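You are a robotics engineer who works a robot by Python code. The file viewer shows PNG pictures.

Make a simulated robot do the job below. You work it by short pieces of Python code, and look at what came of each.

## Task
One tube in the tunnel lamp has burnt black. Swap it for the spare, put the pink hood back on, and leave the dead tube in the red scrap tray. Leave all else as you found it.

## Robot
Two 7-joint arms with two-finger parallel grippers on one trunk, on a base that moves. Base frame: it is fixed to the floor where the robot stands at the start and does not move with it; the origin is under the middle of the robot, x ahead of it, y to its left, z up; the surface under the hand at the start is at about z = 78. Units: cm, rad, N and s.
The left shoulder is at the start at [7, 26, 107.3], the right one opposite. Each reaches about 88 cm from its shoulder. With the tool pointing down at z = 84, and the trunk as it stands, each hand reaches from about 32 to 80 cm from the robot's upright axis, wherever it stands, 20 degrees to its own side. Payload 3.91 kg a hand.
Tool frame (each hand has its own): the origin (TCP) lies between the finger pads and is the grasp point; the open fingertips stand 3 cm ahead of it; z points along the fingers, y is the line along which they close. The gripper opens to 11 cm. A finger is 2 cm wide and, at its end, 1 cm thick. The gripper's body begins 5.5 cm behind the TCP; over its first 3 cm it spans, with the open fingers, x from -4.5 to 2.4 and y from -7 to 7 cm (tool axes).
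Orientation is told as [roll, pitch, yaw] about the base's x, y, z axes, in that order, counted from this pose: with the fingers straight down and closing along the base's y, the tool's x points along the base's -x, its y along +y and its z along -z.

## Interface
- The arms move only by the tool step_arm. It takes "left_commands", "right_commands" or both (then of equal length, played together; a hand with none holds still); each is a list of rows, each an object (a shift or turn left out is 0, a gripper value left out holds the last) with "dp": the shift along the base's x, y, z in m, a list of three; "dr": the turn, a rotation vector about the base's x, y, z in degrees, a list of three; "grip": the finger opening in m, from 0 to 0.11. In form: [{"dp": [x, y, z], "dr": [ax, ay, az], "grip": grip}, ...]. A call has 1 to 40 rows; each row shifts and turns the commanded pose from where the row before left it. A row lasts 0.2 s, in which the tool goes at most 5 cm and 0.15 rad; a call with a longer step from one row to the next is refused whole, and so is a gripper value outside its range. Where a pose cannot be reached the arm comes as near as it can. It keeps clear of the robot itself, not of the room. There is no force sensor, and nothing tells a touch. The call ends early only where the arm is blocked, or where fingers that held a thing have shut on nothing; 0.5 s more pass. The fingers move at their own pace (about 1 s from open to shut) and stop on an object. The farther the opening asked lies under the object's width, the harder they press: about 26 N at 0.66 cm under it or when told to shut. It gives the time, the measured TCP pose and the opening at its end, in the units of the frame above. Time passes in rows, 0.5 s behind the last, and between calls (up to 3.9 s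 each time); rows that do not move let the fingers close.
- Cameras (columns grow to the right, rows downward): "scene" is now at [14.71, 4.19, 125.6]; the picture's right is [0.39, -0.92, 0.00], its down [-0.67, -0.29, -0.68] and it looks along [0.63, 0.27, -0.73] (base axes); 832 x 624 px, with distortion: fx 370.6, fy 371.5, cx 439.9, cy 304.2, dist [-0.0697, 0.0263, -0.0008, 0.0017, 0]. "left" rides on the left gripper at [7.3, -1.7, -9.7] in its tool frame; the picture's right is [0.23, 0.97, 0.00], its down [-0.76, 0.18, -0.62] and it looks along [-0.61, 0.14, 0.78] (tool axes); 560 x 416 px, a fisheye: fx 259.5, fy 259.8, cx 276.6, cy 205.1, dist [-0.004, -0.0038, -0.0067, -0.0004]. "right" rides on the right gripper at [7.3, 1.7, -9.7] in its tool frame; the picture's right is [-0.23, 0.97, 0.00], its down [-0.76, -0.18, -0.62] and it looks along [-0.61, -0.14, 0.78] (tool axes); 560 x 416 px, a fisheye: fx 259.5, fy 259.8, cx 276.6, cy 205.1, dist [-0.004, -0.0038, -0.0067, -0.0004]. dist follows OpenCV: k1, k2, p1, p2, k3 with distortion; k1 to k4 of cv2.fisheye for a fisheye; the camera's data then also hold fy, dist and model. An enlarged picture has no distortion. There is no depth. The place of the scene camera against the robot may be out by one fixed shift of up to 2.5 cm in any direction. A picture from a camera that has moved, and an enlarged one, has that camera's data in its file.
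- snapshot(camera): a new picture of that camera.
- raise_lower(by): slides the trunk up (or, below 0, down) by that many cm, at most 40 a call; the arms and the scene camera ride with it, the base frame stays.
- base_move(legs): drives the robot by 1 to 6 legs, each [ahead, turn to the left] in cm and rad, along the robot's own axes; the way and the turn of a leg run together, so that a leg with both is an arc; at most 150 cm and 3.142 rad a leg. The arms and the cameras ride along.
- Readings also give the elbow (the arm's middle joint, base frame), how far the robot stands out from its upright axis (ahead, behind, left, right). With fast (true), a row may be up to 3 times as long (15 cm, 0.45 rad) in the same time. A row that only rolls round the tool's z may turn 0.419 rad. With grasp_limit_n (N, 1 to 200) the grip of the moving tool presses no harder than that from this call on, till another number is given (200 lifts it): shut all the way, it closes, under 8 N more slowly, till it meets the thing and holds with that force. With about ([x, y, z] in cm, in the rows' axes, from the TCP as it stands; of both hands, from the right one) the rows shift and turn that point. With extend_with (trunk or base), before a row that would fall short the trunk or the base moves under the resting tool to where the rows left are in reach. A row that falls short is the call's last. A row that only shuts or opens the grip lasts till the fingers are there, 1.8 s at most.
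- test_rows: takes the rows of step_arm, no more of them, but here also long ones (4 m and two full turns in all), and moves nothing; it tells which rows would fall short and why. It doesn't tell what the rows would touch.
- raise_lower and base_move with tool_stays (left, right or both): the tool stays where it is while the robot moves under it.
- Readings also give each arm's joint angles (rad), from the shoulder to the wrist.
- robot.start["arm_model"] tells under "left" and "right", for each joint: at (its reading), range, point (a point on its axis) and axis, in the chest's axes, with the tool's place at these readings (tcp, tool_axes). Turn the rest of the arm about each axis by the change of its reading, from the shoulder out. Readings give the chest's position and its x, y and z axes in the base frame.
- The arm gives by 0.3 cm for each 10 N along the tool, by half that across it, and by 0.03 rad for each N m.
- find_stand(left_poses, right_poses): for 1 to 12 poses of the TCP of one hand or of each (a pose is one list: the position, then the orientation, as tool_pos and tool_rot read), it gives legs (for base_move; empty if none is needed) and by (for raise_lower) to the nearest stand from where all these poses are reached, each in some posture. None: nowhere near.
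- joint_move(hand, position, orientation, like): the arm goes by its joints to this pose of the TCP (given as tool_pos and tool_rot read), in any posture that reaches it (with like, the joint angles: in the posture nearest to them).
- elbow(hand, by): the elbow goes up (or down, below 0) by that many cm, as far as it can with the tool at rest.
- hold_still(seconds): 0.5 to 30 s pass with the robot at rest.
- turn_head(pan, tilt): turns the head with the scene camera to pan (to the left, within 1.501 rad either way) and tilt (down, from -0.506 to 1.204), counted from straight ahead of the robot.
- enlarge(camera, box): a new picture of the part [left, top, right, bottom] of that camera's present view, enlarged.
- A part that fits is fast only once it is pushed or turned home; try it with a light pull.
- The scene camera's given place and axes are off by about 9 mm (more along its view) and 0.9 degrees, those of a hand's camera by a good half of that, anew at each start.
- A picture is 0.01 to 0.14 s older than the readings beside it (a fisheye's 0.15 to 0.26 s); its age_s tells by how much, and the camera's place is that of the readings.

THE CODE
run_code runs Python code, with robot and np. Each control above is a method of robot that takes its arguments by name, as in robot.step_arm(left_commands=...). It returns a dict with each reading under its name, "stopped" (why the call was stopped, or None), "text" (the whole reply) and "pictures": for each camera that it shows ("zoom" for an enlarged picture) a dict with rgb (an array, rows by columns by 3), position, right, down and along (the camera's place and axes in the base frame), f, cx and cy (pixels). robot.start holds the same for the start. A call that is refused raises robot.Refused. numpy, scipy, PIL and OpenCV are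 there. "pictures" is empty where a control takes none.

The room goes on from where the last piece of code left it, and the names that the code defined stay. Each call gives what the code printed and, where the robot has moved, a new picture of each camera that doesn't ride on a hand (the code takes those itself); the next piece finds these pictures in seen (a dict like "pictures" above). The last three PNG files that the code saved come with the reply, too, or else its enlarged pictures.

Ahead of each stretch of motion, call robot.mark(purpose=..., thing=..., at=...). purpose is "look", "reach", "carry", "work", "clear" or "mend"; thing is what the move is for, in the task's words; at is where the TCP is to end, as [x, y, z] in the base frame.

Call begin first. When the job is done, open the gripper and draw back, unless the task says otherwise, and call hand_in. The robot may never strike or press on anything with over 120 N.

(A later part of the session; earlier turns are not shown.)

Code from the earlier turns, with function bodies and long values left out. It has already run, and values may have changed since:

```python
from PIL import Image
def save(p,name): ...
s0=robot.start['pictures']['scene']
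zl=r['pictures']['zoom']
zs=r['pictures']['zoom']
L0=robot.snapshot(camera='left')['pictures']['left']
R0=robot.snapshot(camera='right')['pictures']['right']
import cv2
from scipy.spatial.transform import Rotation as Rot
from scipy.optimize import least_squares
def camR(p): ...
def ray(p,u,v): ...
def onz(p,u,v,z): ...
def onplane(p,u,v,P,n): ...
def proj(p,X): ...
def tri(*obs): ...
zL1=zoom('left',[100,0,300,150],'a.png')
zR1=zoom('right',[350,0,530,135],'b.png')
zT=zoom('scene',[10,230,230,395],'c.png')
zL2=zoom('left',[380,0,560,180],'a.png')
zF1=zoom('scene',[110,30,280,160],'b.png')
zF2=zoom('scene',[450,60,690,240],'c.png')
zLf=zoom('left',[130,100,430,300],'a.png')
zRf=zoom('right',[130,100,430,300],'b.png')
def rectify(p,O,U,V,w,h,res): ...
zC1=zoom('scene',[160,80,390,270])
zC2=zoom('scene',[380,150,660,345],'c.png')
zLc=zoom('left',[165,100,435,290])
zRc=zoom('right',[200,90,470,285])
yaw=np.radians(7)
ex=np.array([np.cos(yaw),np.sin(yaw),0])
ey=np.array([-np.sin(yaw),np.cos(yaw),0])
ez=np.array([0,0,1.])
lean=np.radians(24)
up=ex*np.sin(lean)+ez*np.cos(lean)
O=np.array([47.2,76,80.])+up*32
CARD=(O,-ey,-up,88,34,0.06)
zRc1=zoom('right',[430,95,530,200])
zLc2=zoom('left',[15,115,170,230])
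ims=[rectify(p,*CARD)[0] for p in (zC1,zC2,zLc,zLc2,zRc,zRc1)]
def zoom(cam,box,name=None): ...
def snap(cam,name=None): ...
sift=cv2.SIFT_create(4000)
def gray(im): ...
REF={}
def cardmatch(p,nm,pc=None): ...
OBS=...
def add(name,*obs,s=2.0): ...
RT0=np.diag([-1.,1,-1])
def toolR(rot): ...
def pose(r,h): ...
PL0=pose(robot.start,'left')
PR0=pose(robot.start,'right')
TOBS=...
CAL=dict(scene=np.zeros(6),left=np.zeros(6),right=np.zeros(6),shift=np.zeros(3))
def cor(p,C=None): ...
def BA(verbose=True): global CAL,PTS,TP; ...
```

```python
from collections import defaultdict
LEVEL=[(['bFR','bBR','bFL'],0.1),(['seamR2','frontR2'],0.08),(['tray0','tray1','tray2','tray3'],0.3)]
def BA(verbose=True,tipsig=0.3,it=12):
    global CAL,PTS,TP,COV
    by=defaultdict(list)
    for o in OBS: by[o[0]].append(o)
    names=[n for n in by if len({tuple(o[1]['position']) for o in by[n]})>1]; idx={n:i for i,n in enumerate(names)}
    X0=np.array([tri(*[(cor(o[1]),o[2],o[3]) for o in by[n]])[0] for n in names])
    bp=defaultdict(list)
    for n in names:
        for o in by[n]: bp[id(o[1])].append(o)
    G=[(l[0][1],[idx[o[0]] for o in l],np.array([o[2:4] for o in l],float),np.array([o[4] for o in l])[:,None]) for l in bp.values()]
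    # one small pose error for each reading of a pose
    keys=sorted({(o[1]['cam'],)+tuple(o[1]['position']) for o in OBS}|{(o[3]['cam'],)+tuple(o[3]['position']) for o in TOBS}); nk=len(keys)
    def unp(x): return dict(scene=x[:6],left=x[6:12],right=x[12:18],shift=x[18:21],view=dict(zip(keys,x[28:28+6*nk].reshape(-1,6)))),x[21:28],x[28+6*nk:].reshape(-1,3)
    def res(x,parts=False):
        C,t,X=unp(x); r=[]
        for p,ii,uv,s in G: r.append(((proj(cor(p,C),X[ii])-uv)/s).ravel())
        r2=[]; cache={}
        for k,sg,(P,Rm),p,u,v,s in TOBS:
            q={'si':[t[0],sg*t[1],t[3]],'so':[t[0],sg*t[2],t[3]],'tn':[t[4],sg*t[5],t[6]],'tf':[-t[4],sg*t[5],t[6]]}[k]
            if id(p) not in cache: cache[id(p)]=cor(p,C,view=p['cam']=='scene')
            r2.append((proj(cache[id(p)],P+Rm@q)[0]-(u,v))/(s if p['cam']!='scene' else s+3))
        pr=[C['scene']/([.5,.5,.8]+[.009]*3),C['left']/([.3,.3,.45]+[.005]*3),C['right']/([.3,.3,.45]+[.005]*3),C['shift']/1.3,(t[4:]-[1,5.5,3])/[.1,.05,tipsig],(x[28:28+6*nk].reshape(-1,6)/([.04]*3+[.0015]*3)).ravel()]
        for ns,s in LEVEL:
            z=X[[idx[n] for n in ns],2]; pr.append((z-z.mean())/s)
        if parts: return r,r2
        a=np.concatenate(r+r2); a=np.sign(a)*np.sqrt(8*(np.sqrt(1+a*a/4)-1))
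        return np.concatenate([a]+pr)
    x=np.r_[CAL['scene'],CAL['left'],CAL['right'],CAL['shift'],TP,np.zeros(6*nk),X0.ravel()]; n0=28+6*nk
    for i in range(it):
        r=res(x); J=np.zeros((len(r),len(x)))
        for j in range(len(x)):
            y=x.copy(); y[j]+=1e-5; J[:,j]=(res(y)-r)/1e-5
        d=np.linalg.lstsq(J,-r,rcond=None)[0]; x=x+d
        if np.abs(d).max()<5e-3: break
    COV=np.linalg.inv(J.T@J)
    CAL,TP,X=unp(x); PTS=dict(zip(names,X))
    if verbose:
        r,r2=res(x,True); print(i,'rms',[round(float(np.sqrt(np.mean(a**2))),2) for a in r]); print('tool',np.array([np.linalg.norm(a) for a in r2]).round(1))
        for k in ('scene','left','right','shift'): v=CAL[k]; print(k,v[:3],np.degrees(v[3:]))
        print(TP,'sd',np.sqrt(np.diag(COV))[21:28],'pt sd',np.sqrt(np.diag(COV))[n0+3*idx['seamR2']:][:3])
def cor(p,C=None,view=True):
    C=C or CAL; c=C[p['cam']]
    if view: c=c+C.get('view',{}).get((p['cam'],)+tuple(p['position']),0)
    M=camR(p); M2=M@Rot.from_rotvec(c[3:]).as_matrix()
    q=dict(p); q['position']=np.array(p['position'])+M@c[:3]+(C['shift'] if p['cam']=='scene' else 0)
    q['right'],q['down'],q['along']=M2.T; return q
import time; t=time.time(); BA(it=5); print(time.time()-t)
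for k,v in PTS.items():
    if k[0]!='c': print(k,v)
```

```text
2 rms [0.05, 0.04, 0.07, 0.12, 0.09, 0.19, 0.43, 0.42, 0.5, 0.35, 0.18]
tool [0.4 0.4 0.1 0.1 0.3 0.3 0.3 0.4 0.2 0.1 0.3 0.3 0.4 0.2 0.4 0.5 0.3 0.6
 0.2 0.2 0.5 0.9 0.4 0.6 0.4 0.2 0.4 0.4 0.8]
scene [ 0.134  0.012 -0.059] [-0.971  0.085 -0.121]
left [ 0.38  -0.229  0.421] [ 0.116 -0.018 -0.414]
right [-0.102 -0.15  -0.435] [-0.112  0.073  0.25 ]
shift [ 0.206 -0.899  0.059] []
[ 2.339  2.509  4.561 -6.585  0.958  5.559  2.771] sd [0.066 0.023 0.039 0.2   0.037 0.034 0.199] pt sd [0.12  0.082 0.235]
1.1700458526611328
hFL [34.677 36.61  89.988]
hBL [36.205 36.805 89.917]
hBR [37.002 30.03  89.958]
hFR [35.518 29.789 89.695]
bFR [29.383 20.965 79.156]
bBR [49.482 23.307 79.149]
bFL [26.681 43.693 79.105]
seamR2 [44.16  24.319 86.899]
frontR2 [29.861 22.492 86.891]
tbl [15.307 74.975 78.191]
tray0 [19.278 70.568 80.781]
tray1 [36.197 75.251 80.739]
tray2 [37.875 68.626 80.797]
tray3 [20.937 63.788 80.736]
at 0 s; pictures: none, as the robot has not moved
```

```python
yaw=np.radians(6.72); ex=np.array([np.cos(yaw),np.sin(yaw),0]); ey=np.array([-np.sin(yaw),np.cos(yaw),0])
LO=(PTS['bFR']+PTS['bFL'])/2; LO[2]=0; LR=np.array([ex,ey,ez]).T
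toL=lambda X:(np.array(X)-LO)@LR
frL=lambda *a:LO+LR@np.array(a,float).ravel()
for k,v in PTS.items():
    if k[0]!='c': print(k,toL(v))
z=cor(zl); F=PTS['frontR2']
for n,uv in dict(l0=(155,428),l1=(99,365),l2=(96,339),l3=(128,335),r3=(470,428),r2=(530,464),r1=(565,498),r0=(585,558)).items(): print(n,toL(onplane(z,*uv,F,ex)))
for n,uv in dict(t1a=(176,376),t1b=(188,394),t2a=(238,370),t2b=(268,379),t3a=(389,410),t3b=(419,419),t4a=(531,477),t4b=(538,493)).items(): print(n,toL(onplane(z,*uv,F+ex*1.5,ex)))
print('handle foot',toL(onplane(z,312,244,PTS['hFL'],ex)),toL(onplane(z,446,278,PTS['hFL'],ex)))
zz=zoom('scene',[200,320,370,440],'a.png'); zh=zoom('scene',[235,275,355,365],'b.png')
```

```text
hFL [ 7.101  3.474 89.988]
hBL [ 8.64   3.489 89.917]
hBR [ 8.639 -3.333 89.958]
hFR [ 7.138 -3.398 89.695]
bFR [  0.012 -11.444  79.156]
bBR [ 20.247 -11.47   79.149]
bFL [-0.012 11.444 79.105]
seamR2 [15.08  -9.843 86.899]
frontR2 [ 0.665 -9.983 86.891]
tbl [-7.647 43.842 78.191]
tray0 [-4.219 39.001 80.781]
tray1 [13.132 41.672 80.739]
tray2 [14.023 34.896 80.797]
tray3 [-3.365 32.073 80.736]
l0 [ 0.665 11.117 79.261]
l1 [ 0.665 11.204 84.505]
l2 [ 0.665  9.893 87.001]
l3 [ 0.665  7.629 88.209]
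r3 [ 0.665 -7.894 88.476]
r2 [  0.665 -10.024  86.842]
r1 [  0.665 -11.068  84.659]
r0 [  0.665 -10.918  79.063]
t1a [ 2.165  9.656 82.117]
t1b [ 2.165  9.815 80.525]
t2a [ 2.165  5.236 84.527]
t2b [ 2.165  3.75  84.475]
t3a [ 2.165 -2.267 84.77 ]
t3b [ 2.165 -3.669 84.719]
t4a [ 2.165 -8.265 82.194]
t4b [ 2.165 -8.284 80.77 ]
handle foot [ 7.101  3.499 87.983] [ 7.101 -3.053 87.982]
at 0 s; pictures: a.png, b.png
```

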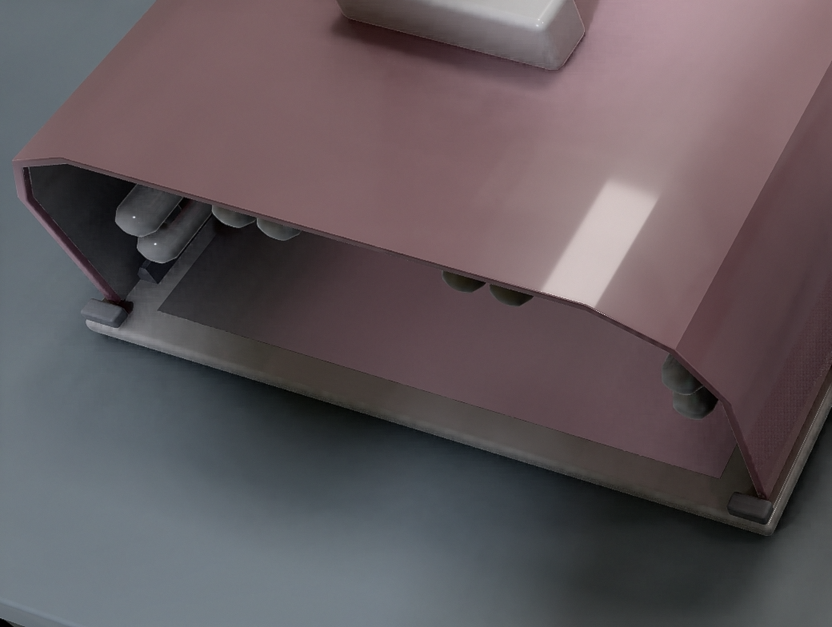

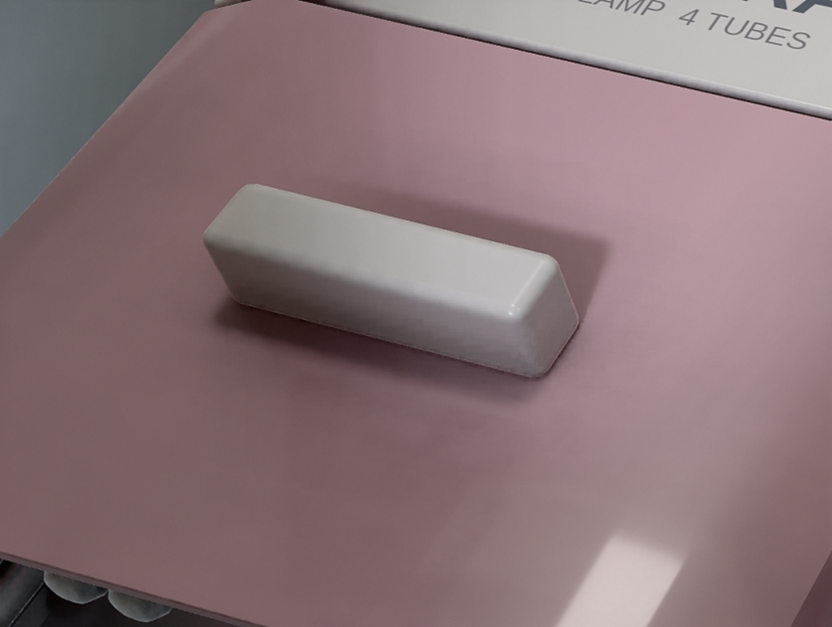

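```python
ST=robot.start
CMD={'left':pose(ST,'left'),'right':pose(ST,'right')}
def Ry(deg): return Rot.from_euler('z',deg,degrees=True).as_matrix()@RT0
def rpy(Rm): return Rot.from_matrix(Rm@RT0.T).as_euler('xyz')
def path(h,wps,v=3.5,w=7.0,n=None,blend=4.0,grip=None,gripat=0.0,start=None):
    """wps: list of (pos,R or None); rounded corners, eased speed"""
    p0,R0_=start or CMD[h]; P=[np.array(p0,float)];Rs=[R0_]
    for p,Rm in wps: P.append(np.array(p,float)); Rs.append(Rs[-1] if Rm is None else Rm)
    seg=[max(np.linalg.norm(P[i+1]-P[i]),np.degrees(Rot.from_matrix(Rs[i+1]@Rs[i].T).magnitude())*v/w,1e-6) for i in range(len(P)-1)]
    S=np.r_[0,np.cumsum(seg)]; rv=[Rot.from_matrix(Rs[i+1]@Rs[i].T).as_rotvec() for i in range(len(seg))]
    bl=[0]+[min(blend,seg[i]*0.5,seg[i+1]*0.5) for i in range(len(seg)-1)]+[0]
    def ramp(x,b): return max(x,0) if abs(x)>=b else (x+b)**2/(4*b)
    def at(s):
        p=P[0].copy();Rm=Rs[0]
        for i in range(len(seg)):
            f=(ramp(s-S[i],bl[i])-ramp(s-S[i+1],bl[i+1]))/seg[i]; p+=f*(P[i+1]-P[i]); Rm=Rot.from_rotvec(rv[i]*f).as_matrix()@Rm
        return p,Rm
    n=n or int(np.ceil(S[-1]/v))+2
    wt=np.minimum(1,np.minimum(np.arange(1,n+1),np.arange(n,0,-1))/3); s=np.r_[0,np.cumsum(wt)]/wt.sum()*S[-1]
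    Q=[at(x) for x in s]; rows=[]
    for i in range(n):
        row=dict(dp=((Q[i+1][0]-Q[i][0])/100).tolist(),dr=Rot.from_matrix(Q[i+1][1]@Q[i][1].T).as_rotvec(degrees=True).tolist())
        if grip is not None and i>=gripat*n: row['grip']=grip/100
        rows.append(row)
    return rows
def show(r):
    print('t',r['time'],'stopped',r['stopped'],'chest',r['chest position'],'base',r['robot x, y, heading'])
    for h in('left','right'): print(h,r[h+'_tool_pos'],r[h+'_tool_rot'],'g',r[h+'_gripper_width'],'L',toL(r[h+'_tool_pos']).round(2),'err',(np.array(r[h+'_tool_pos'])-CMD[h][0]).round(2),'q',r[h+'_joint angles'],'elb',r[h+'_elbow'])
def run(left=None,right=None,**kw):
    global ST
    a={}
    if left: a['left_commands']=left
    if right: a['right_commands']=right
    r=robot.step_arm(**a,**kw); ST=r
    for h,rows in(('left',left),('right',right)):
        if rows:
            p,Rm=CMD[h]
            for row in rows: p=p+100*np.array(row.get('dp',[0,0,0])); Rm=Rot.from_rotvec(row.get('dr',[0,0,0]),degrees=True).as_matrix()@Rm
            CMD[h]=(p,Rm)
    show(r)
    if r['stopped']:
        print(r['text'])
        for h,rows in(('left',left),('right',right)):
            if rows: CMD[h]=pose(r,h)
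    return r
YL=6.72
rows=path('left',[(frL(7.87,0.03,99),Ry(YL-90)),(frL(7.87,0.03,95.5),None)],grip=4.5)
extra=[dict(dp=[0,0,-.042]),dict(dp=[0,0,.12]),dict(dp=(ey*.22).tolist(),dr=[0,0,90]),dict(dp=[0,0,-.13])]
t=robot.test_rows(left_commands=rows+extra); print(len(rows),t['text'])
```

```text
15 every row is in reach
at 0 s; pictures: scene
```

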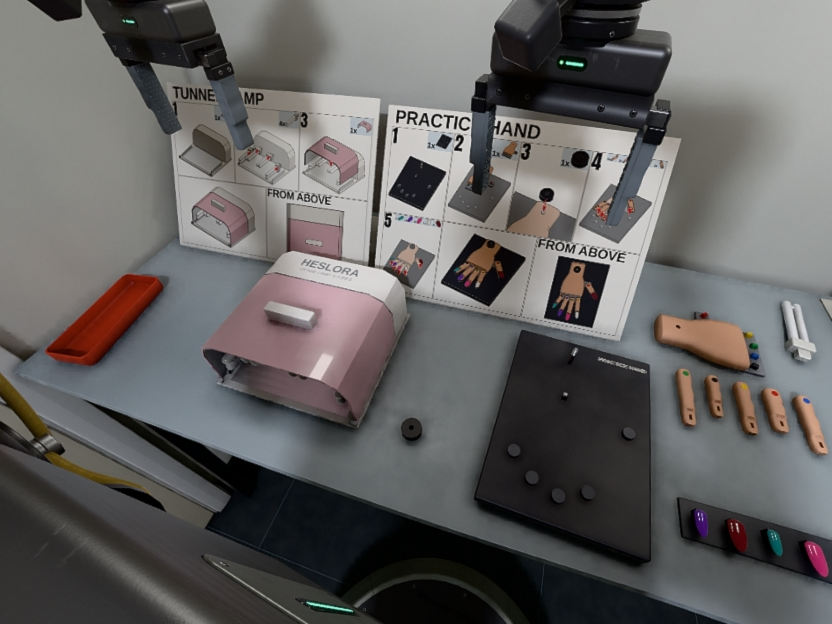

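```python
robot.mark(purpose='reach',thing='pink hood',at=frL(7.87,0.03,91.3).tolist())
r=run(left=rows)
PL1=pose(r,'left'); L1=snap('left','a.png'); zL3=zoom('left',[140,30,420,310],'b.png'); zS3=zoom('scene',[200,200,420,365],'c.png')
```

```text
t 3.5 stopped None chest [0.03, 0.0, 107.3] base [0.41, 0.14, 0.002]
left [35.93, 33.23, 95.46] [-0.006, 0.0, -1.451] g 4.47 L [ 7.95 -0.03 95.46] err [ 0.09 -0.05 -0.04] q [-0.445, 2.396, 0.586, 2.433, -0.967, 0.435, 1.543] elb [21.72, 50.09, 132.17]
right [45.33, 6.0, 109.95] [-0.002, -0.001, 0.002] g 10.98 L [ 14.1  -28.17 109.95] err [ 0.    0.01 -0.01] q [2.548, -0.197, -2.056, 1.426, -0.976, 1.04, -3.004] elb [28.78, -15.92, 136.61]
at 4 s; pictures: scene, a.png, b.png, c.png
```

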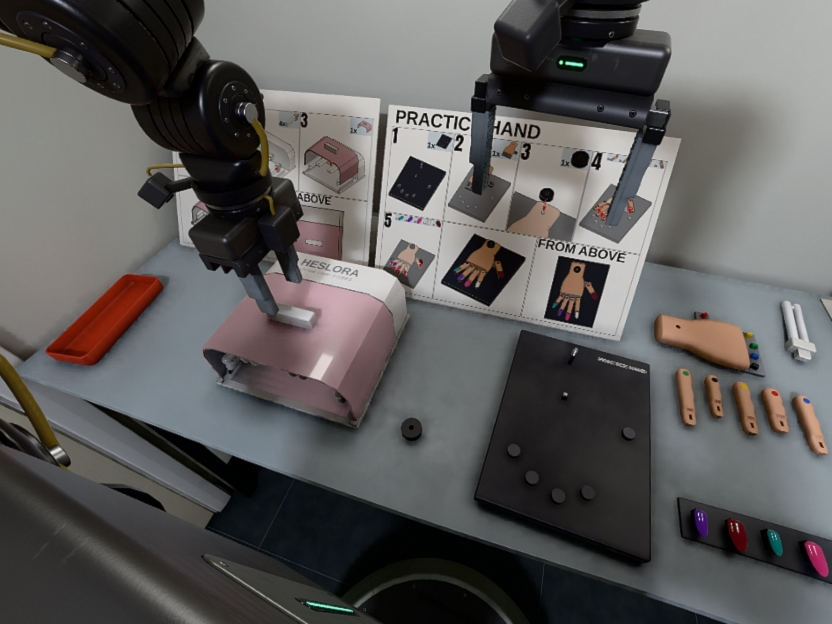

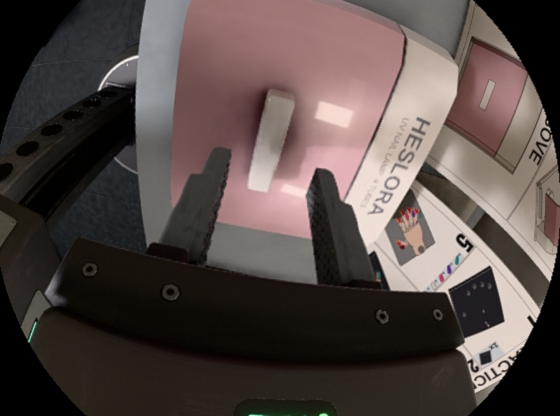

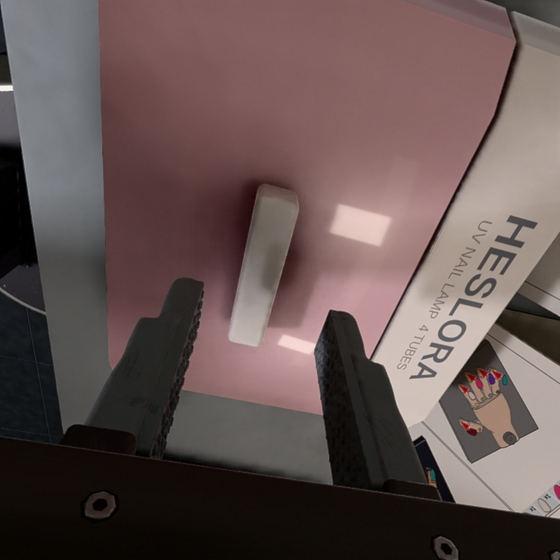

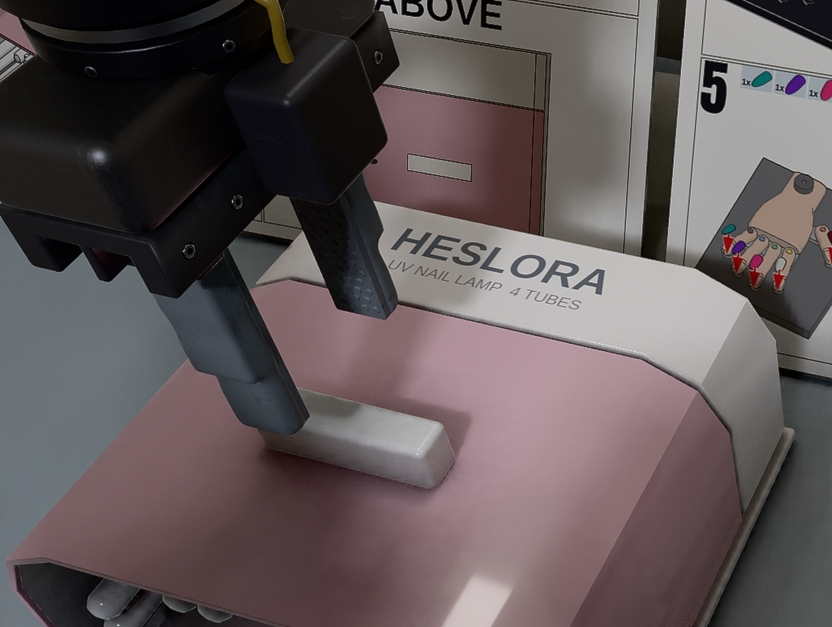

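```python
zA=zoom('left',[425,35,535,170]); zB=zoom('left',[385,185,505,345])
for p,nm in ((zA,'c1'),(zB,'c2')):
    o=cardmatch(p,nm,cor(p)); print(len(o)); OBS+=o
def overlay(p,pts,name=None,lines=(),col=(0,255,0),im=None,c=True):
    q=cor(p) if c else p
    im=np.ascontiguousarray(np.asarray(p['rgb']).astype(np.uint8)).copy() if im is None else im
    if len(pts):
        for u,v in proj(q,pts):
            if abs(u)<5000 and abs(v)<5000: cv2.circle(im,(int(round(u*16)),int(round(v*16))),32,col,1,cv2.LINE_AA,4)
    for l in lines:
        uv=proj(q,l); cv2.polylines(im,[np.round(uv*16).astype(np.int32)],False,col,1,cv2.LINE_AA,4)
    if name: Image.fromarray(im).save(name)
    return im
TOPV=(frL(21,12,88.1),-ey,-ex,24,22,0.04)
Image.fromarray(np.vstack([np.hstack([rectify(cor(p),*TOPV)[0] for p in ps]) for ps in ((zl,zL1),(zR1,zL3))])).save('a.png')
overlay(zL3,[PTS[k] for k in('hFL','hBL','hBR','hFR')],'b.png')
P,Rm=PL1
overlay(zS3,[P+Rm@[a,b,2.77] for a in(-.96,.96) for b in(2.29,-2.29)]+[P+Rm@[-2.34,-b,-6.585] for b in(2.51,4.56,-4.56)],'c.png');
```

```text
2
7
at 4 s; pictures: a.png, b.png, c.png
```

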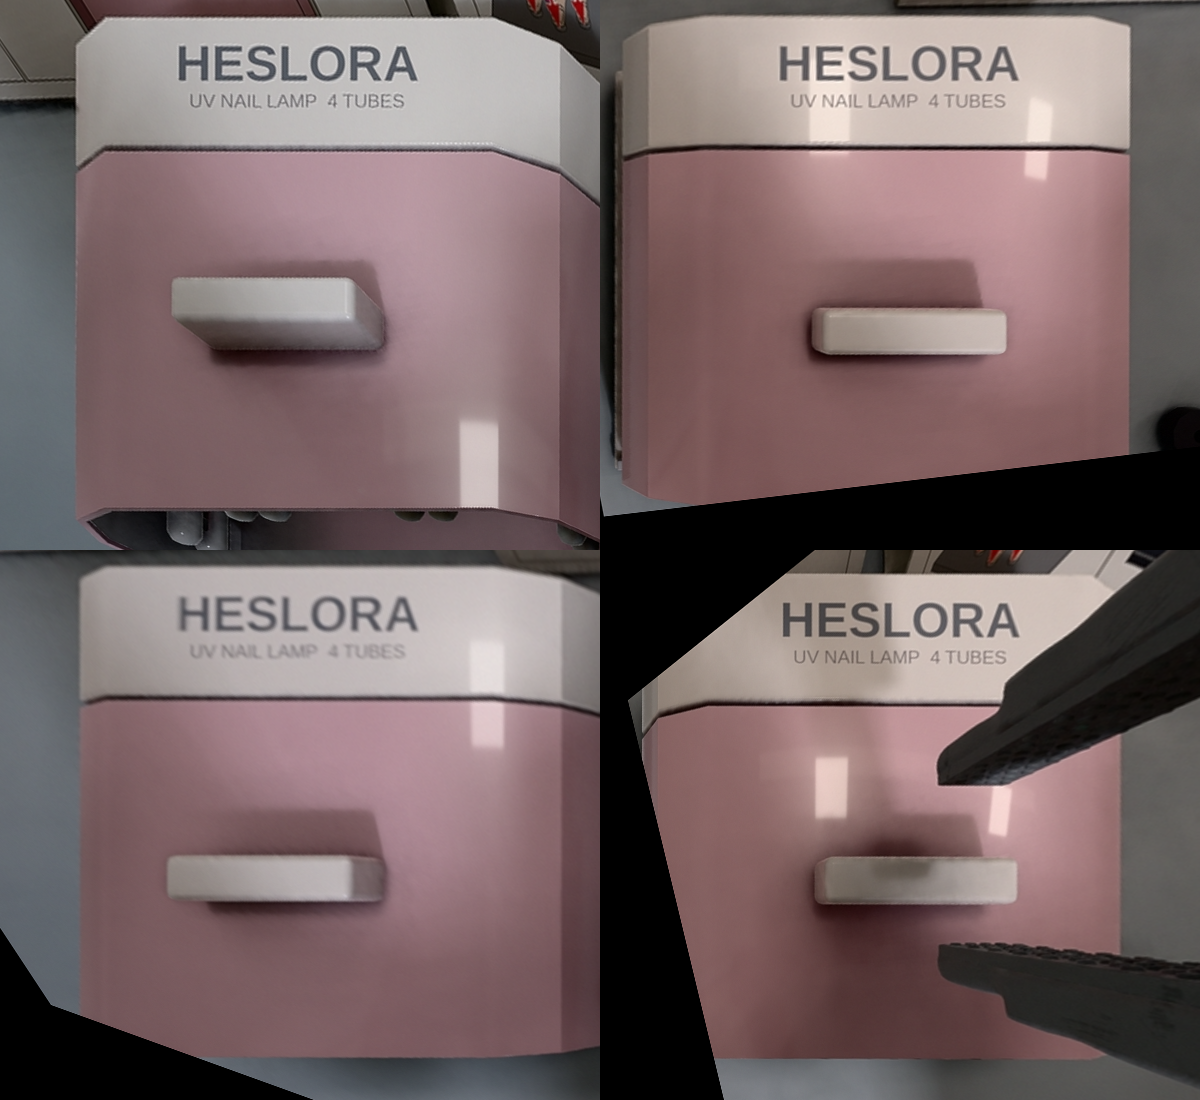

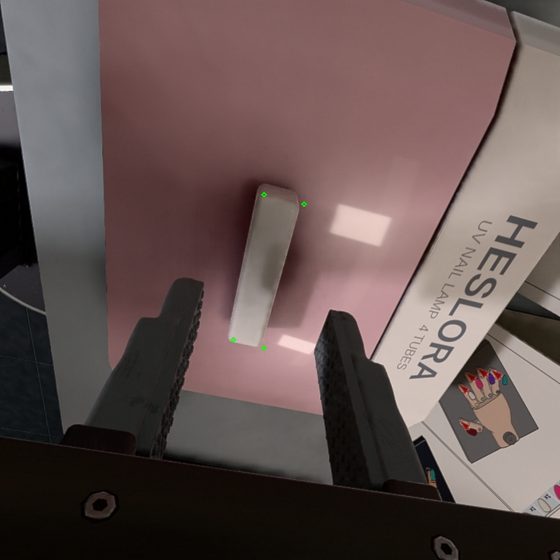

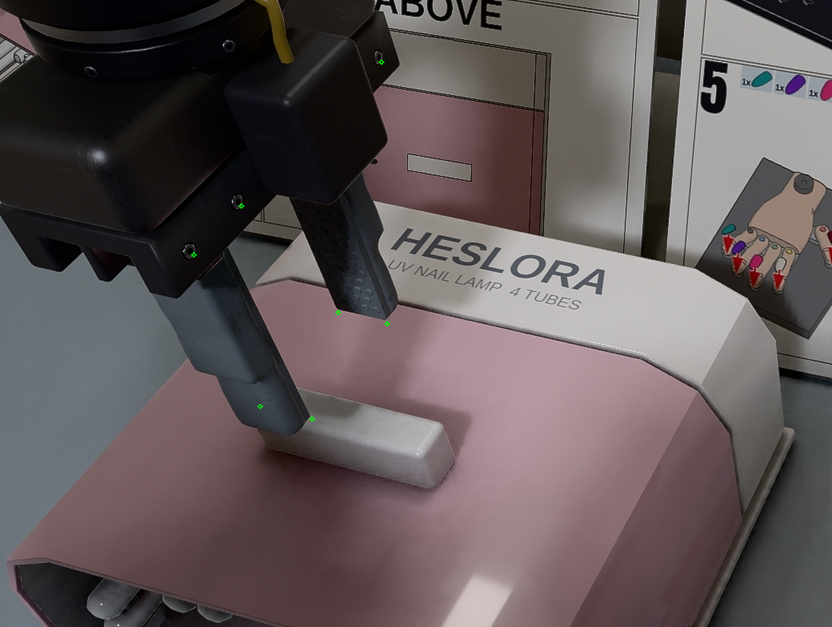

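```python
TXT=(frL(21,7,88.1),-ey,-ex,14,6.5,0.025)
gT,uvT=rectify(cor(zl),*TXT); gT=gray(gT)
TXC=[(115,100),(200,100),(290,100),(370,100),(445,105),(140,160),(280,160),(420,160)]
def txtmatch(p,tag='x',S=30,full=False,thr=0.75):
    pc=cor(p); g=gray(rectify(pc,*TXT)[0]); out=[]
    hp=lambda a:cv2.GaussianBlur(a.astype(np.float32),(0,0),1.5)/(1+cv2.GaussianBlur(a.astype(np.float32),(0,0),10))
    g=hp(g); gb=hp(gT)
    for i,(x,y) in enumerate(TXC):
        s=cv2.matchTemplate(g[y-36-S:y+37+S,x-40-S:x+41+S],gb[y-36:y+37,x-40:x+41],cv2.TM_CCOEFF_NORMED)
        _,mx,_,(a,b)=cv2.minMaxLoc(s)
        if mx<thr or not(0<a<2*S and 0<b<2*S): continue
        dx=a-S+0.5*(s[b,a-1]-s[b,a+1])/(s[b,a-1]-2*s[b,a]+s[b,a+1]); dy=b-S+0.5*(s[b-1,a]-s[b+1,a])/(s[b-1,a]-2*s[b,a]+s[b+1,a])
        X=TXT[0]+(x+dx)*TXT[5]*TXT[1]+(y+dy)*TXT[5]*TXT[2]
        out.append((i,round(-dy*TXT[5],3),round(-dx*TXT[5],3)) if full else (f'c{tag}_{i}',p,*proj(pc,X)[0],0.7))
    return out
for p in (zl,zL1,zR1,zL3):
    o=txtmatch(p); print(len(o)); OBS+=o
flip=np.diag([-1.,-1,1]); PLb=(PL1[0],PL1[1]@flip)
TOBS+=[('so',1,PLb,zS3,190,250,1.5),('si',1,PLb,zS3,237,201,1.5),('so',-1,PLb,zS3,379,57,1.5)]
OBS+=txtmatch(zS3)
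LEVEL.append(([f'cx_{i}' for i in range(8)],0.03))
BA()
for k,v in PTS.items():
    if k[0]!='c' or k[1]=='x': print(k,toL(v))
HV=(frL(12,6,90.0),-ey,-ex,12,8,0.02)
Image.fromarray(np.vstack([np.hstack([rectify(cor(p),*HV)[0] for p in ps]) for ps in ((zh,zL1),(zR1,zL3))])).save('a.png')
```

```text
8
8
8
8
4 rms [0.09, 0.08, 0.07, 0.21, 0.15, 0.09, 0.2, 0.16, 0.34, 0.31, 0.37, 0.37, 0.19, 0.16, 0.06]
tool [0.5 0.7 0.3 0.3 0.3 0.2 0.1 0.3 0.4 0.3 0.2 0.3 0.5 0.4 0.4 0.5 0.3 0.9
 0.4 0.1 0.5 0.8 0.5 0.8 0.3 0.2 0.2 0.5 0.9 0.8 0.9 0.6]
scene [ 0.143  0.009 -0.072] [-1.099  0.018 -0.126]
left [ 0.37  -0.249  0.348] [ 0.141  0.08  -0.412]
right [-0.094 -0.154 -0.492] [-0.026  0.016  0.219]
shift [ 0.225 -0.954  0.1  ] []
[ 2.341  2.534  4.597 -6.594  0.965  5.58   2.806] sd [0.042 0.02  0.034 0.198 0.037 0.032 0.198] pt sd [0.089 0.076 0.226]
hFL [ 6.998  3.446 90.007]
hBL [ 8.537  3.461 89.931]
hBR [ 8.537 -3.36  89.974]
hFR [ 7.036 -3.427 89.713]
bFR [ -0.106 -11.479  79.194]
bBR [ 20.099 -11.511  79.182]
bFL [-0.142 11.415 79.138]
seamR2 [14.974 -9.868 86.91 ]
frontR2 [  0.562 -10.013  86.915]
tbl [-7.802 43.816 78.24 ]
tray0 [-4.364 38.986 80.812]
tray1 [12.98  41.633 80.76 ]
tray2 [13.874 34.855 80.818]
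tray3 [-3.505 32.052 80.766]
cx_0 [18.372  4.065 88.114]
cx_1 [18.375  1.945 88.112]
cx_2 [18.375 -0.306 88.113]
cx_3 [18.375 -2.302 88.112]
cx_4 [18.252 -4.175 88.112]
cx_5 [16.873  3.439 88.115]
cx_6 [16.876 -0.055 88.114]
cx_7 [16.883 -3.55  88.112]
at 4 s; pictures: a.png
```

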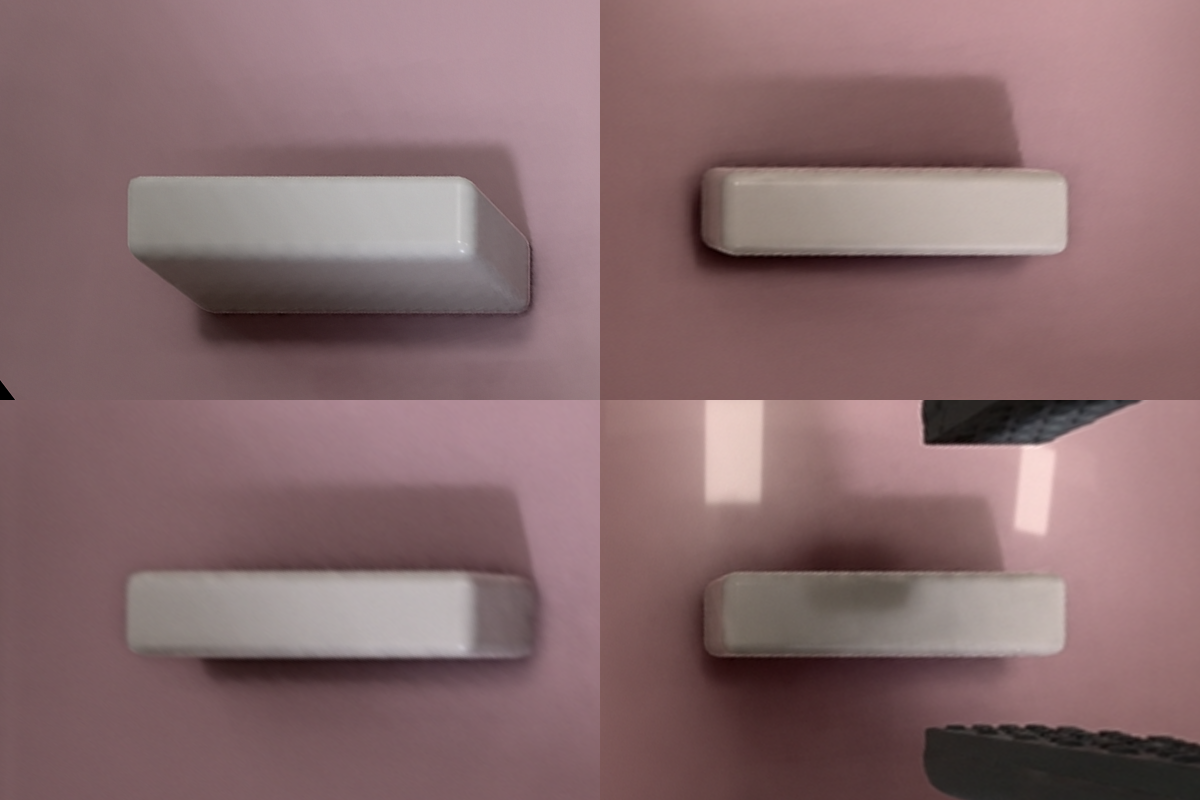

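```python
HG=frL(7.70,0.03,91.2)
robot.mark(purpose='reach',thing='pink hood',at=HG.tolist())
r=run(left=path('left',[(HG,None)],n=5,grip=3.2)+[dict(grip=0.0)])
HOODHOME=pose(r,'left'); HOODCMD=CMD['left']
zHg=zoom('left',[140,30,420,310]); LHg=snap('left'); zSg=zoom('scene',[180,240,430,440])
print(txtmatch(zSg,full=True))
robot.mark(purpose='work',thing='pink hood',at=(HG+[0,0,1.0]).tolist())
r=run(left=path('left',[(HG+[0,0,1.0],None)],n=4))
z=zoom('scene',[180,240,430,440],'a.png'); z2=zoom('left',[140,30,420,310],'b.png')
print(txtmatch(z,full=True))
```

```text
t 5.5 stopped None chest [0.04, 0.01, 107.31] base [0.41, 0.14, 0.002]
left [35.85, 33.27, 91.22] [0.002, 0.001, -1.451] g 1.64 L [ 7.87  0.02 91.22] err [0.17 0.01 0.02] q [-0.574, 2.386, 0.579, 2.47, -0.946, 0.272, 1.571] elb [24.96, 50.39, 130.14]
right [45.34, 6.01, 109.95] [-0.002, -0.001, 0.002] g 10.98 L [ 14.11 -28.16 109.95] err [ 0.01  0.02 -0.01] q [2.548, -0.197, -2.056, 1.426, -0.976, 1.04, -3.004] elb [28.78, -15.92, 136.61]
[(1, np.float32(-0.082), np.float32(-0.012)), (2, np.float32(-0.082), np.float32(-0.015)), (3, np.float32(-0.082), np.float32(-0.014)), (4, np.float32(-0.08), np.float32(-0.016)), (6, np.float32(-0.081), np.float32(-0.013)), (7, np.float32(-0.079), np.float32(-0.015))]
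t 6.5 stopped None chest [0.06, 0.03, 107.31] base [0.41, 0.14, 0.002]
left [35.73, 33.28, 92.19] [-0.001, -0.001, -1.454] g 1.65 L [ 7.76  0.04 92.19] err [ 0.05  0.02 -0.01] q [-0.543, 2.384, 0.581, 2.468, -0.951, 0.309, 1.567] elb [23.9, 50.76, 130.72]
right [45.36, 6.02, 109.94] [-0.002, -0.001, 0.002] g 10.98 L [ 14.13 -28.16 109.94] err [ 0.03  0.03 -0.02] q [2.548, -0.197, -2.056, 1.426, -0.976, 1.04, -3.004] elb [28.78, -15.92, 136.61]
[(1, np.float32(-0.094), np.float32(-0.019)), (2, np.float32(-0.091), np.float32(-0.019)), (3, np.float32(-0.092), np.float32(-0.019)), (4, np.float32(-0.09), np.float32(-0.019)), (6, np.float32(-0.091), np.float32(-0.018)), (7, np.float32(-0.089), np.float32(-0.019))]
at 7 s; pictures: scene, a.png, b.png
```

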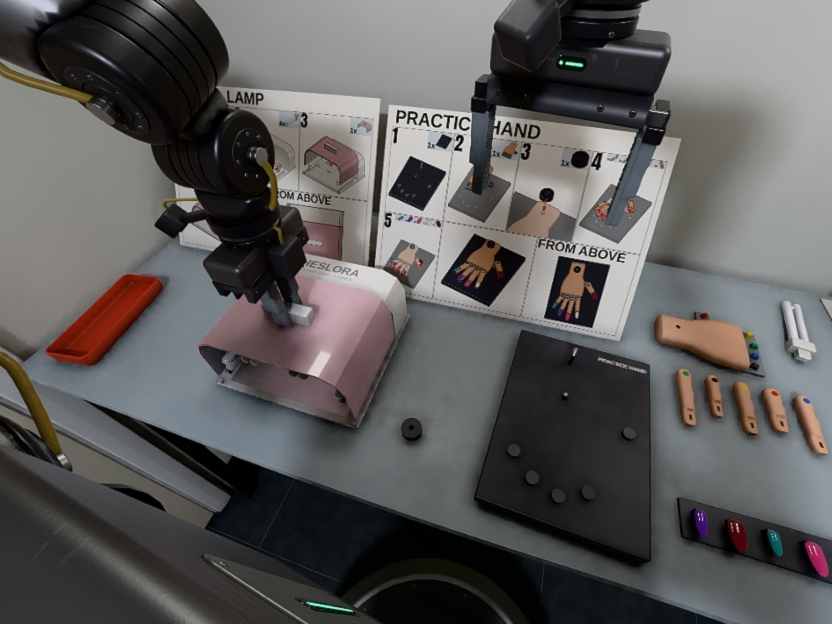

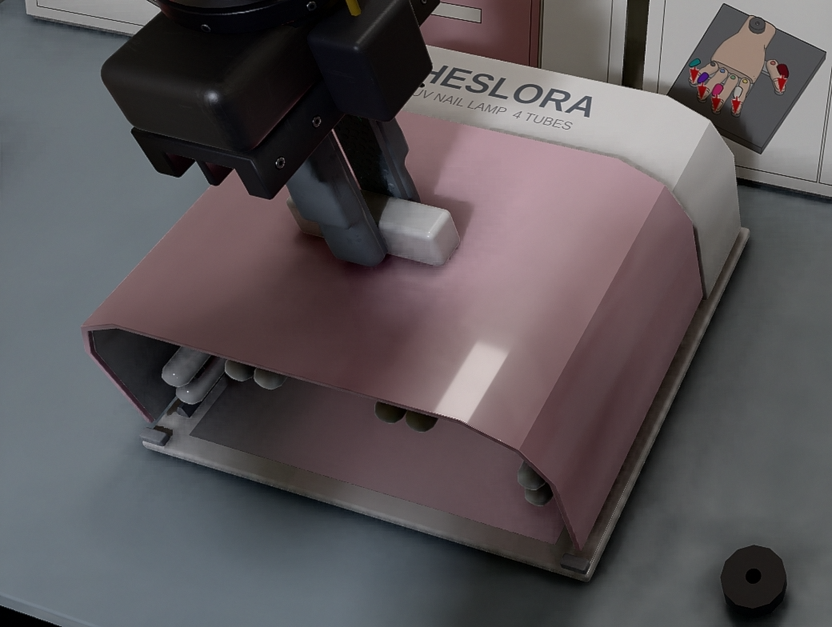

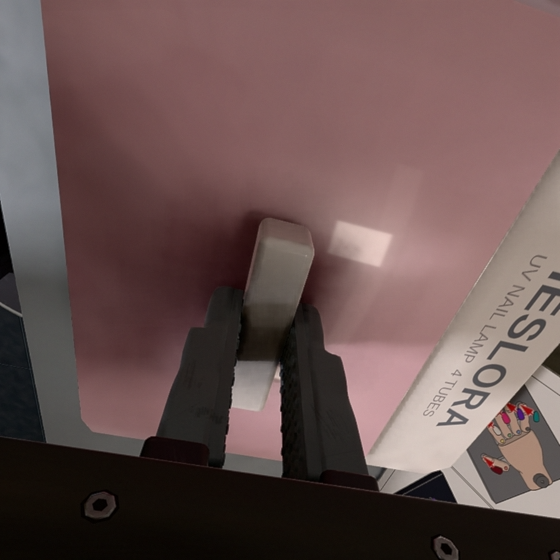

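```python
HP=frL(8.0,21.5,90.25)
robot.mark(purpose='carry',thing='pink hood',at=HP.tolist())
rows=path('left',[(frL(7.4,0.03,103.0),None),(frL(8.0,21.5,103.0),Ry(YL)),(HP+[0,0,0.6],None)],blend=2.5,v=3.5,w=7.5)
rows+=[dict(dp=[0,0,-.004]),dict(dp=[0,0,-.002])]
print(len(rows),robot.test_rows(left_commands=rows)['text'])
r=run(left=rows)
z2=zoom('left',[140,30,420,310],'b.png'); zO=zoom('scene',[200,235,420,435],'a.png')
```

```text
23 every row is in reach
t 11.3 stopped None chest [0.04, -0.01, 107.33] base [0.41, 0.14, 0.002]
left [33.64, 54.64, 90.37] [0.0, 0.003, 0.123] g 1.65 L [ 8.18 21.5  90.37] err [0.18 0.02 0.12] q [-0.075, 2.1, -0.147, 2.112, -1.1, 0.333, 2.295] elb [11.28, 58.97, 125.64]
right [45.33, 5.96, 109.96] [-0.002, -0.001, 0.002] g 10.98 L [ 14.09 -28.21 109.96] err [ 0.   -0.03  0.  ] q [2.548, -0.197, -2.056, 1.429, -0.976, 1.038, -3.004] elb [28.78, -15.92, 136.61]
at 11 s; pictures: scene, b.png, a.png
```

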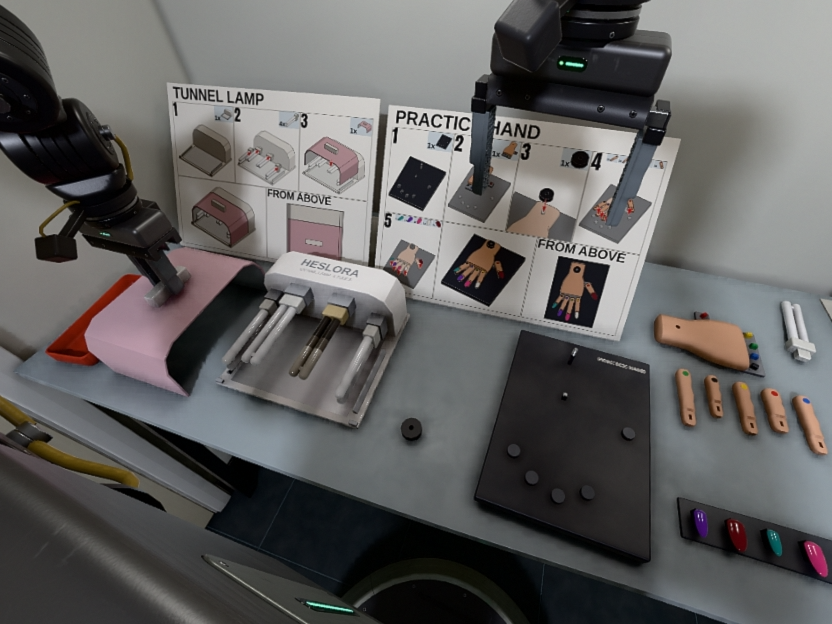

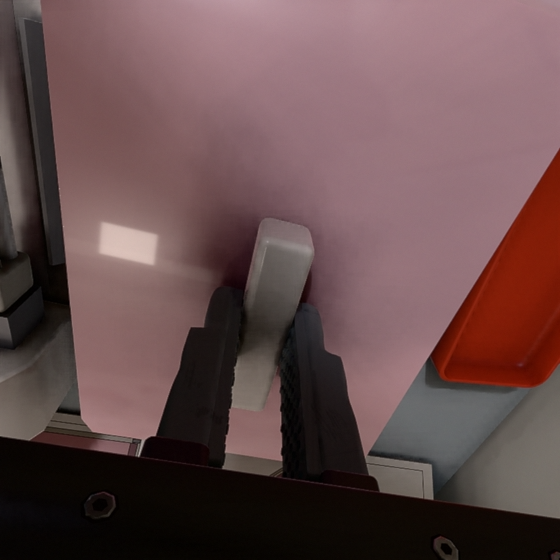

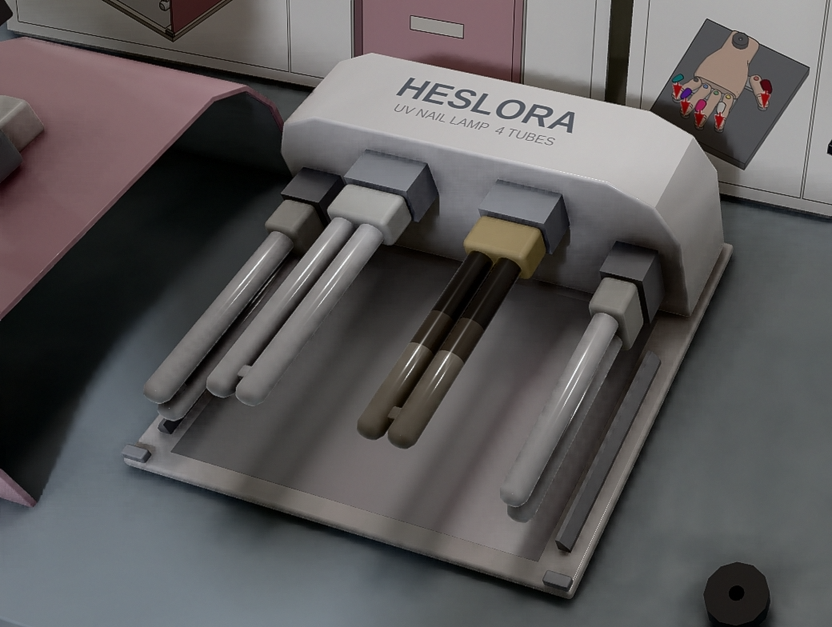

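```python
HOODPARK=pose(r,'left'); HOODPARKCMD=CMD['left']; zHp=z2
zD=zoom('scene',[270,255,400,352],'a.png'); zD2=zoom('scene',[270,285,400,385],'c.png')
zRd=zoom('right',[385,0,490,95],'b.png')
print(txtmatch(zD,full=True)); print(txtmatch(zRd,full=True))
```

```text
[(0, np.float32(-0.097), np.float32(-0.046)), (1, np.float32(-0.097), np.float32(-0.047)), (2, np.float32(-0.094), np.float32(-0.047)), (3, np.float32(-0.095), np.float32(-0.045)), (4, np.float32(-0.093), np.float32(-0.045)), (5, np.float32(-0.097), np.float32(-0.046)), (6, np.float32(-0.096), np.float32(-0.045)), (7, np.float32(-0.093), np.float32(-0.046))]
[(0, np.float32(-0.13), np.float32(-0.057)), (1, np.float32(-0.131), np.float32(-0.053)), (2, np.float32(-0.129), np.float32(-0.062)), (3, np.float32(-0.129), np.float32(-0.057)), (4, np.float32(-0.13), np.float32(-0.06)), (5, np.float32(-0.132), np.float32(-0.057)), (6, np.float32(-0.132), np.float32(-0.057)), (7, np.float32(-0.128), np.float32(-0.061))]
at 11 s; pictures: a.png, c.png, b.png
```

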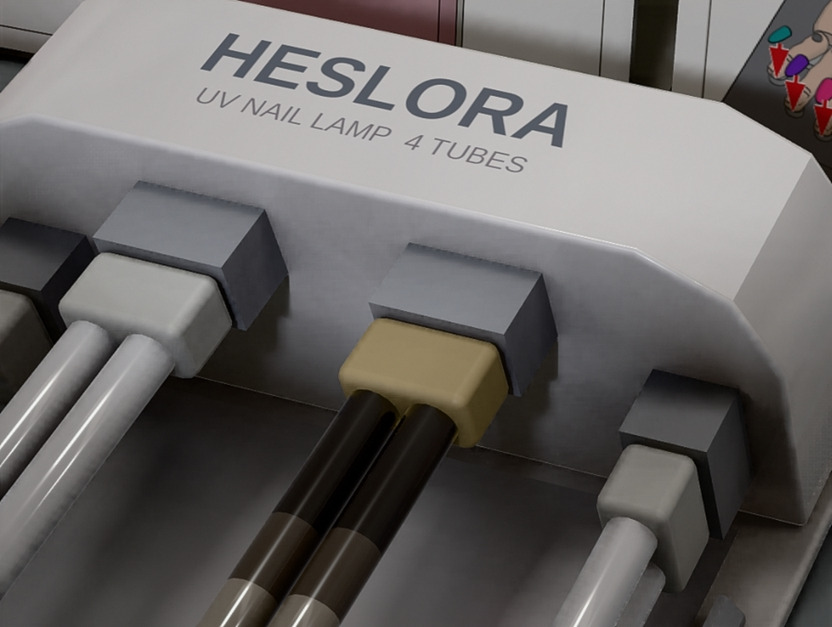

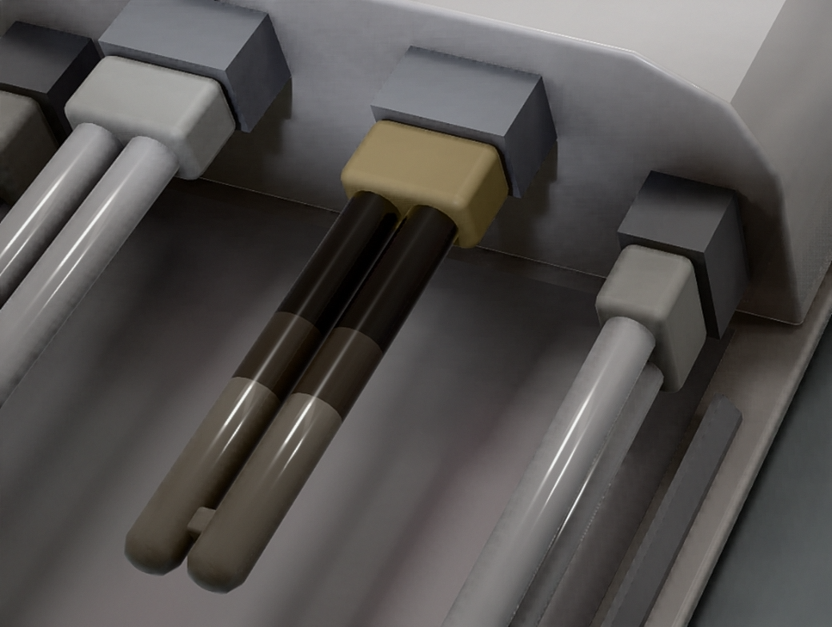

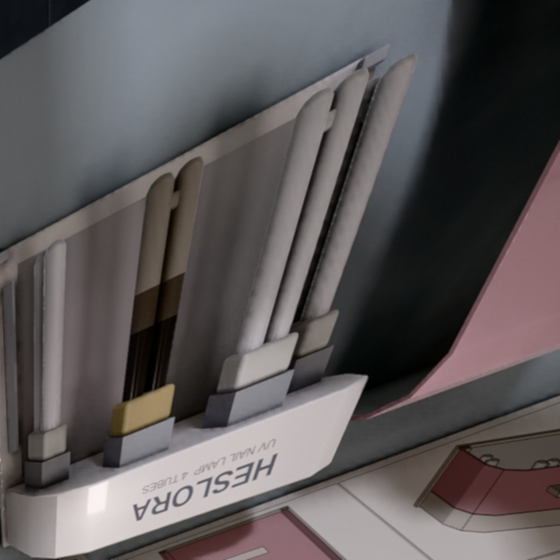

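```python
def T(*obs):
    X,e=tri(*[(cor(p),u,v) for p,u,v in obs]); return toL(X),e
SK=dict(sBL=((410,243),(171,448)),sBR=((542,272),(117,468)),sFR=((504,333),(121,436)),sFL=((369,303),(175,417)),sFRb=((519,396),(107,436)),nBL=((139,181),(283,405)),nBR=((265,208),(227,427)),nFR=((221,267),(234,393)),nFL=((93,238),(293,370)),capFL=((337,374),(175,383)),capFR=((461,404),(124,402)))
for k,(a,b) in SK.items(): print(k,T((zD,*a),(zRd,*b)))
print('tipL',T((zD2,154,547),(zRd,192,169)),'tipR',T((zD2,216,564),(zRd,163,185)))
print('cap bottom',toL(onplane(cor(zD),472,449,frL(0,-5.6,0),ey)))
zs2=zoom('scene',[740,290,832,370],'a.png'); zRs=zoom('right',[100,200,160,260],'b.png')
z=cor(zs)
for u,v in [(510,135),(575,150),(548,360),(690,398),(562,405),(703,445),(595,468),(670,490)]: print('spare',onz(z,u,v,80.1))
```

```text
sBL (array([14.971, -1.853, 86.815]), [0.09, 0.09])
sBR (array([14.978, -5.337, 86.746]), [0.07, 0.07])
sFR (array([12.895, -5.428, 86.909]), [0.07, 0.07])
sFL (array([13.091, -1.807, 86.65 ]), [0.03, 0.03])
sFRb (array([12.912, -5.266, 84.735]), [0.04, 0.04])
nBL (array([14.988,  5.29 , 86.755]), [0.04, 0.04])
nBR (array([15.036,  1.925, 86.745]), [0.02, 0.02])
nFR (array([13.076,  1.922, 86.658]), [0.04, 0.04])
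nFL (array([13.11 ,  5.372, 86.598]), [0.0, 0.0])
capFL (array([11.071, -2.082, 86.48 ]), [0.0, 0.0])
capFR (array([10.927, -5.316, 86.637]), [0.08, 0.08])
tipL (array([ 1.649, -2.884, 85.861]), [0.05, 0.05]) tipR (array([ 1.669, -4.274, 85.831]), [0.05, 0.05])
cap bottom [10.405 -5.6   85.863]
spare [ 76.99  -35.712  80.1  ]
spare [ 77.046 -37.249  80.1  ]
spare [ 68.274 -35.044  80.1  ]
spare [ 68.297 -38.069  80.1  ]
spare [ 66.767 -35.07   80.1  ]
spare [ 66.728 -38.009  80.1  ]
spare [ 64.868 -35.408  80.1  ]
spare [ 64.838 -36.938  80.1  ]
at 11 s; pictures: a.png, b.png
```

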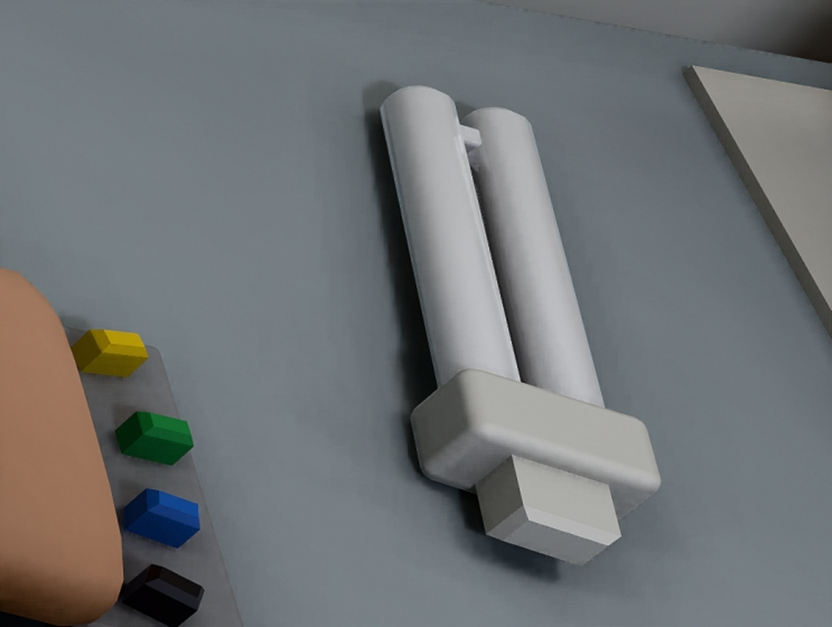

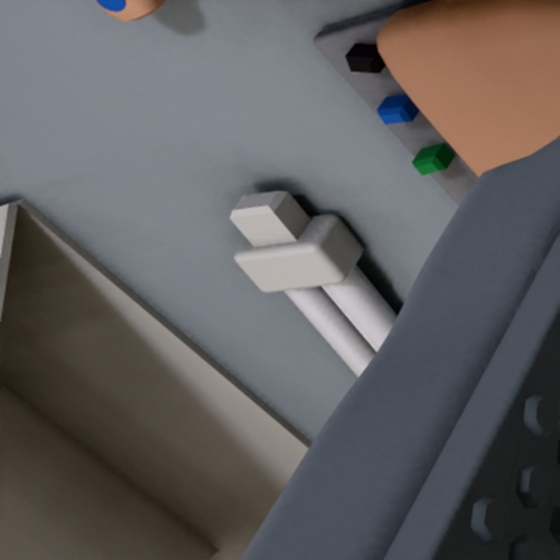

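```python
def coarse(h,wps,start=None):
    p0,R0_=start or CMD[h]; rows=[]
    for p,Rm in wps:
        Rm=R0_ if Rm is None else Rm
        rows.append(dict(dp=((np.array(p)-p0)/100).tolist(),dr=Rot.from_matrix(Rm@R0_.T).as_rotvec(degrees=True).tolist())); p0,R0_=np.array(p,float),Rm
    return rows
print(robot.test_rows(left_commands=coarse('left',[(HP+[0,0,6],None),(frL(11.6,-3.6,95),None),(frL(11.6,-3.6,87.2),None),(frL(8.5,-3.6,87.2),None),(frL(8.5,-3.6,96),None),(frL(8.5,37.4,96),Ry(15.7)),(frL(8.5,37.4,82),None)]))['text'])
print(robot.test_rows(right_commands=coarse('right',[([67.8,-36.5,92],Ry(0)),([67.8,-36.5,81.3],None),([67.8,-36.5,92],None),([45,-10,95],Ry(-90)),(frL(8,-3.6,95),Ry(YL-180)),(frL(8,-3.6,87.8),None),(frL(12,-3.6,87.8),None)]))['text'])
print(robot.find_stand(right_poses=[[67.8,-36.5,81.3,0,0,0],[*frL(8,-3.6,87.8),*rpy(Ry(YL-180))],[*frL(12.5,-3.6,87.8),*rpy(Ry(YL-180))]])['text'])
```

```text
left hand would fall short: row 2, 3, 4, 5, 6 (row 2: joint 2, 7 at its end (1 is at the shoulder); short by 4.3 cm and 0.0 rad; another posture of the arm reaches the last pose; with extend_with the robot looks for a place from which the rows are in reach)
right hand would fall short: row 1, 2, 3, 4, 5, 6, 7 (row 1: joint 3, 7 at its end (1 is at the shoulder); short by 33.3 cm and 0.0 rad; no clear posture reaches the last pose from here; with extend_with the robot looks for a place from which the rows are in reach)
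legs: [[0.0, 0.524]]
by: 0.0
at 11 s; pictures: scene
```

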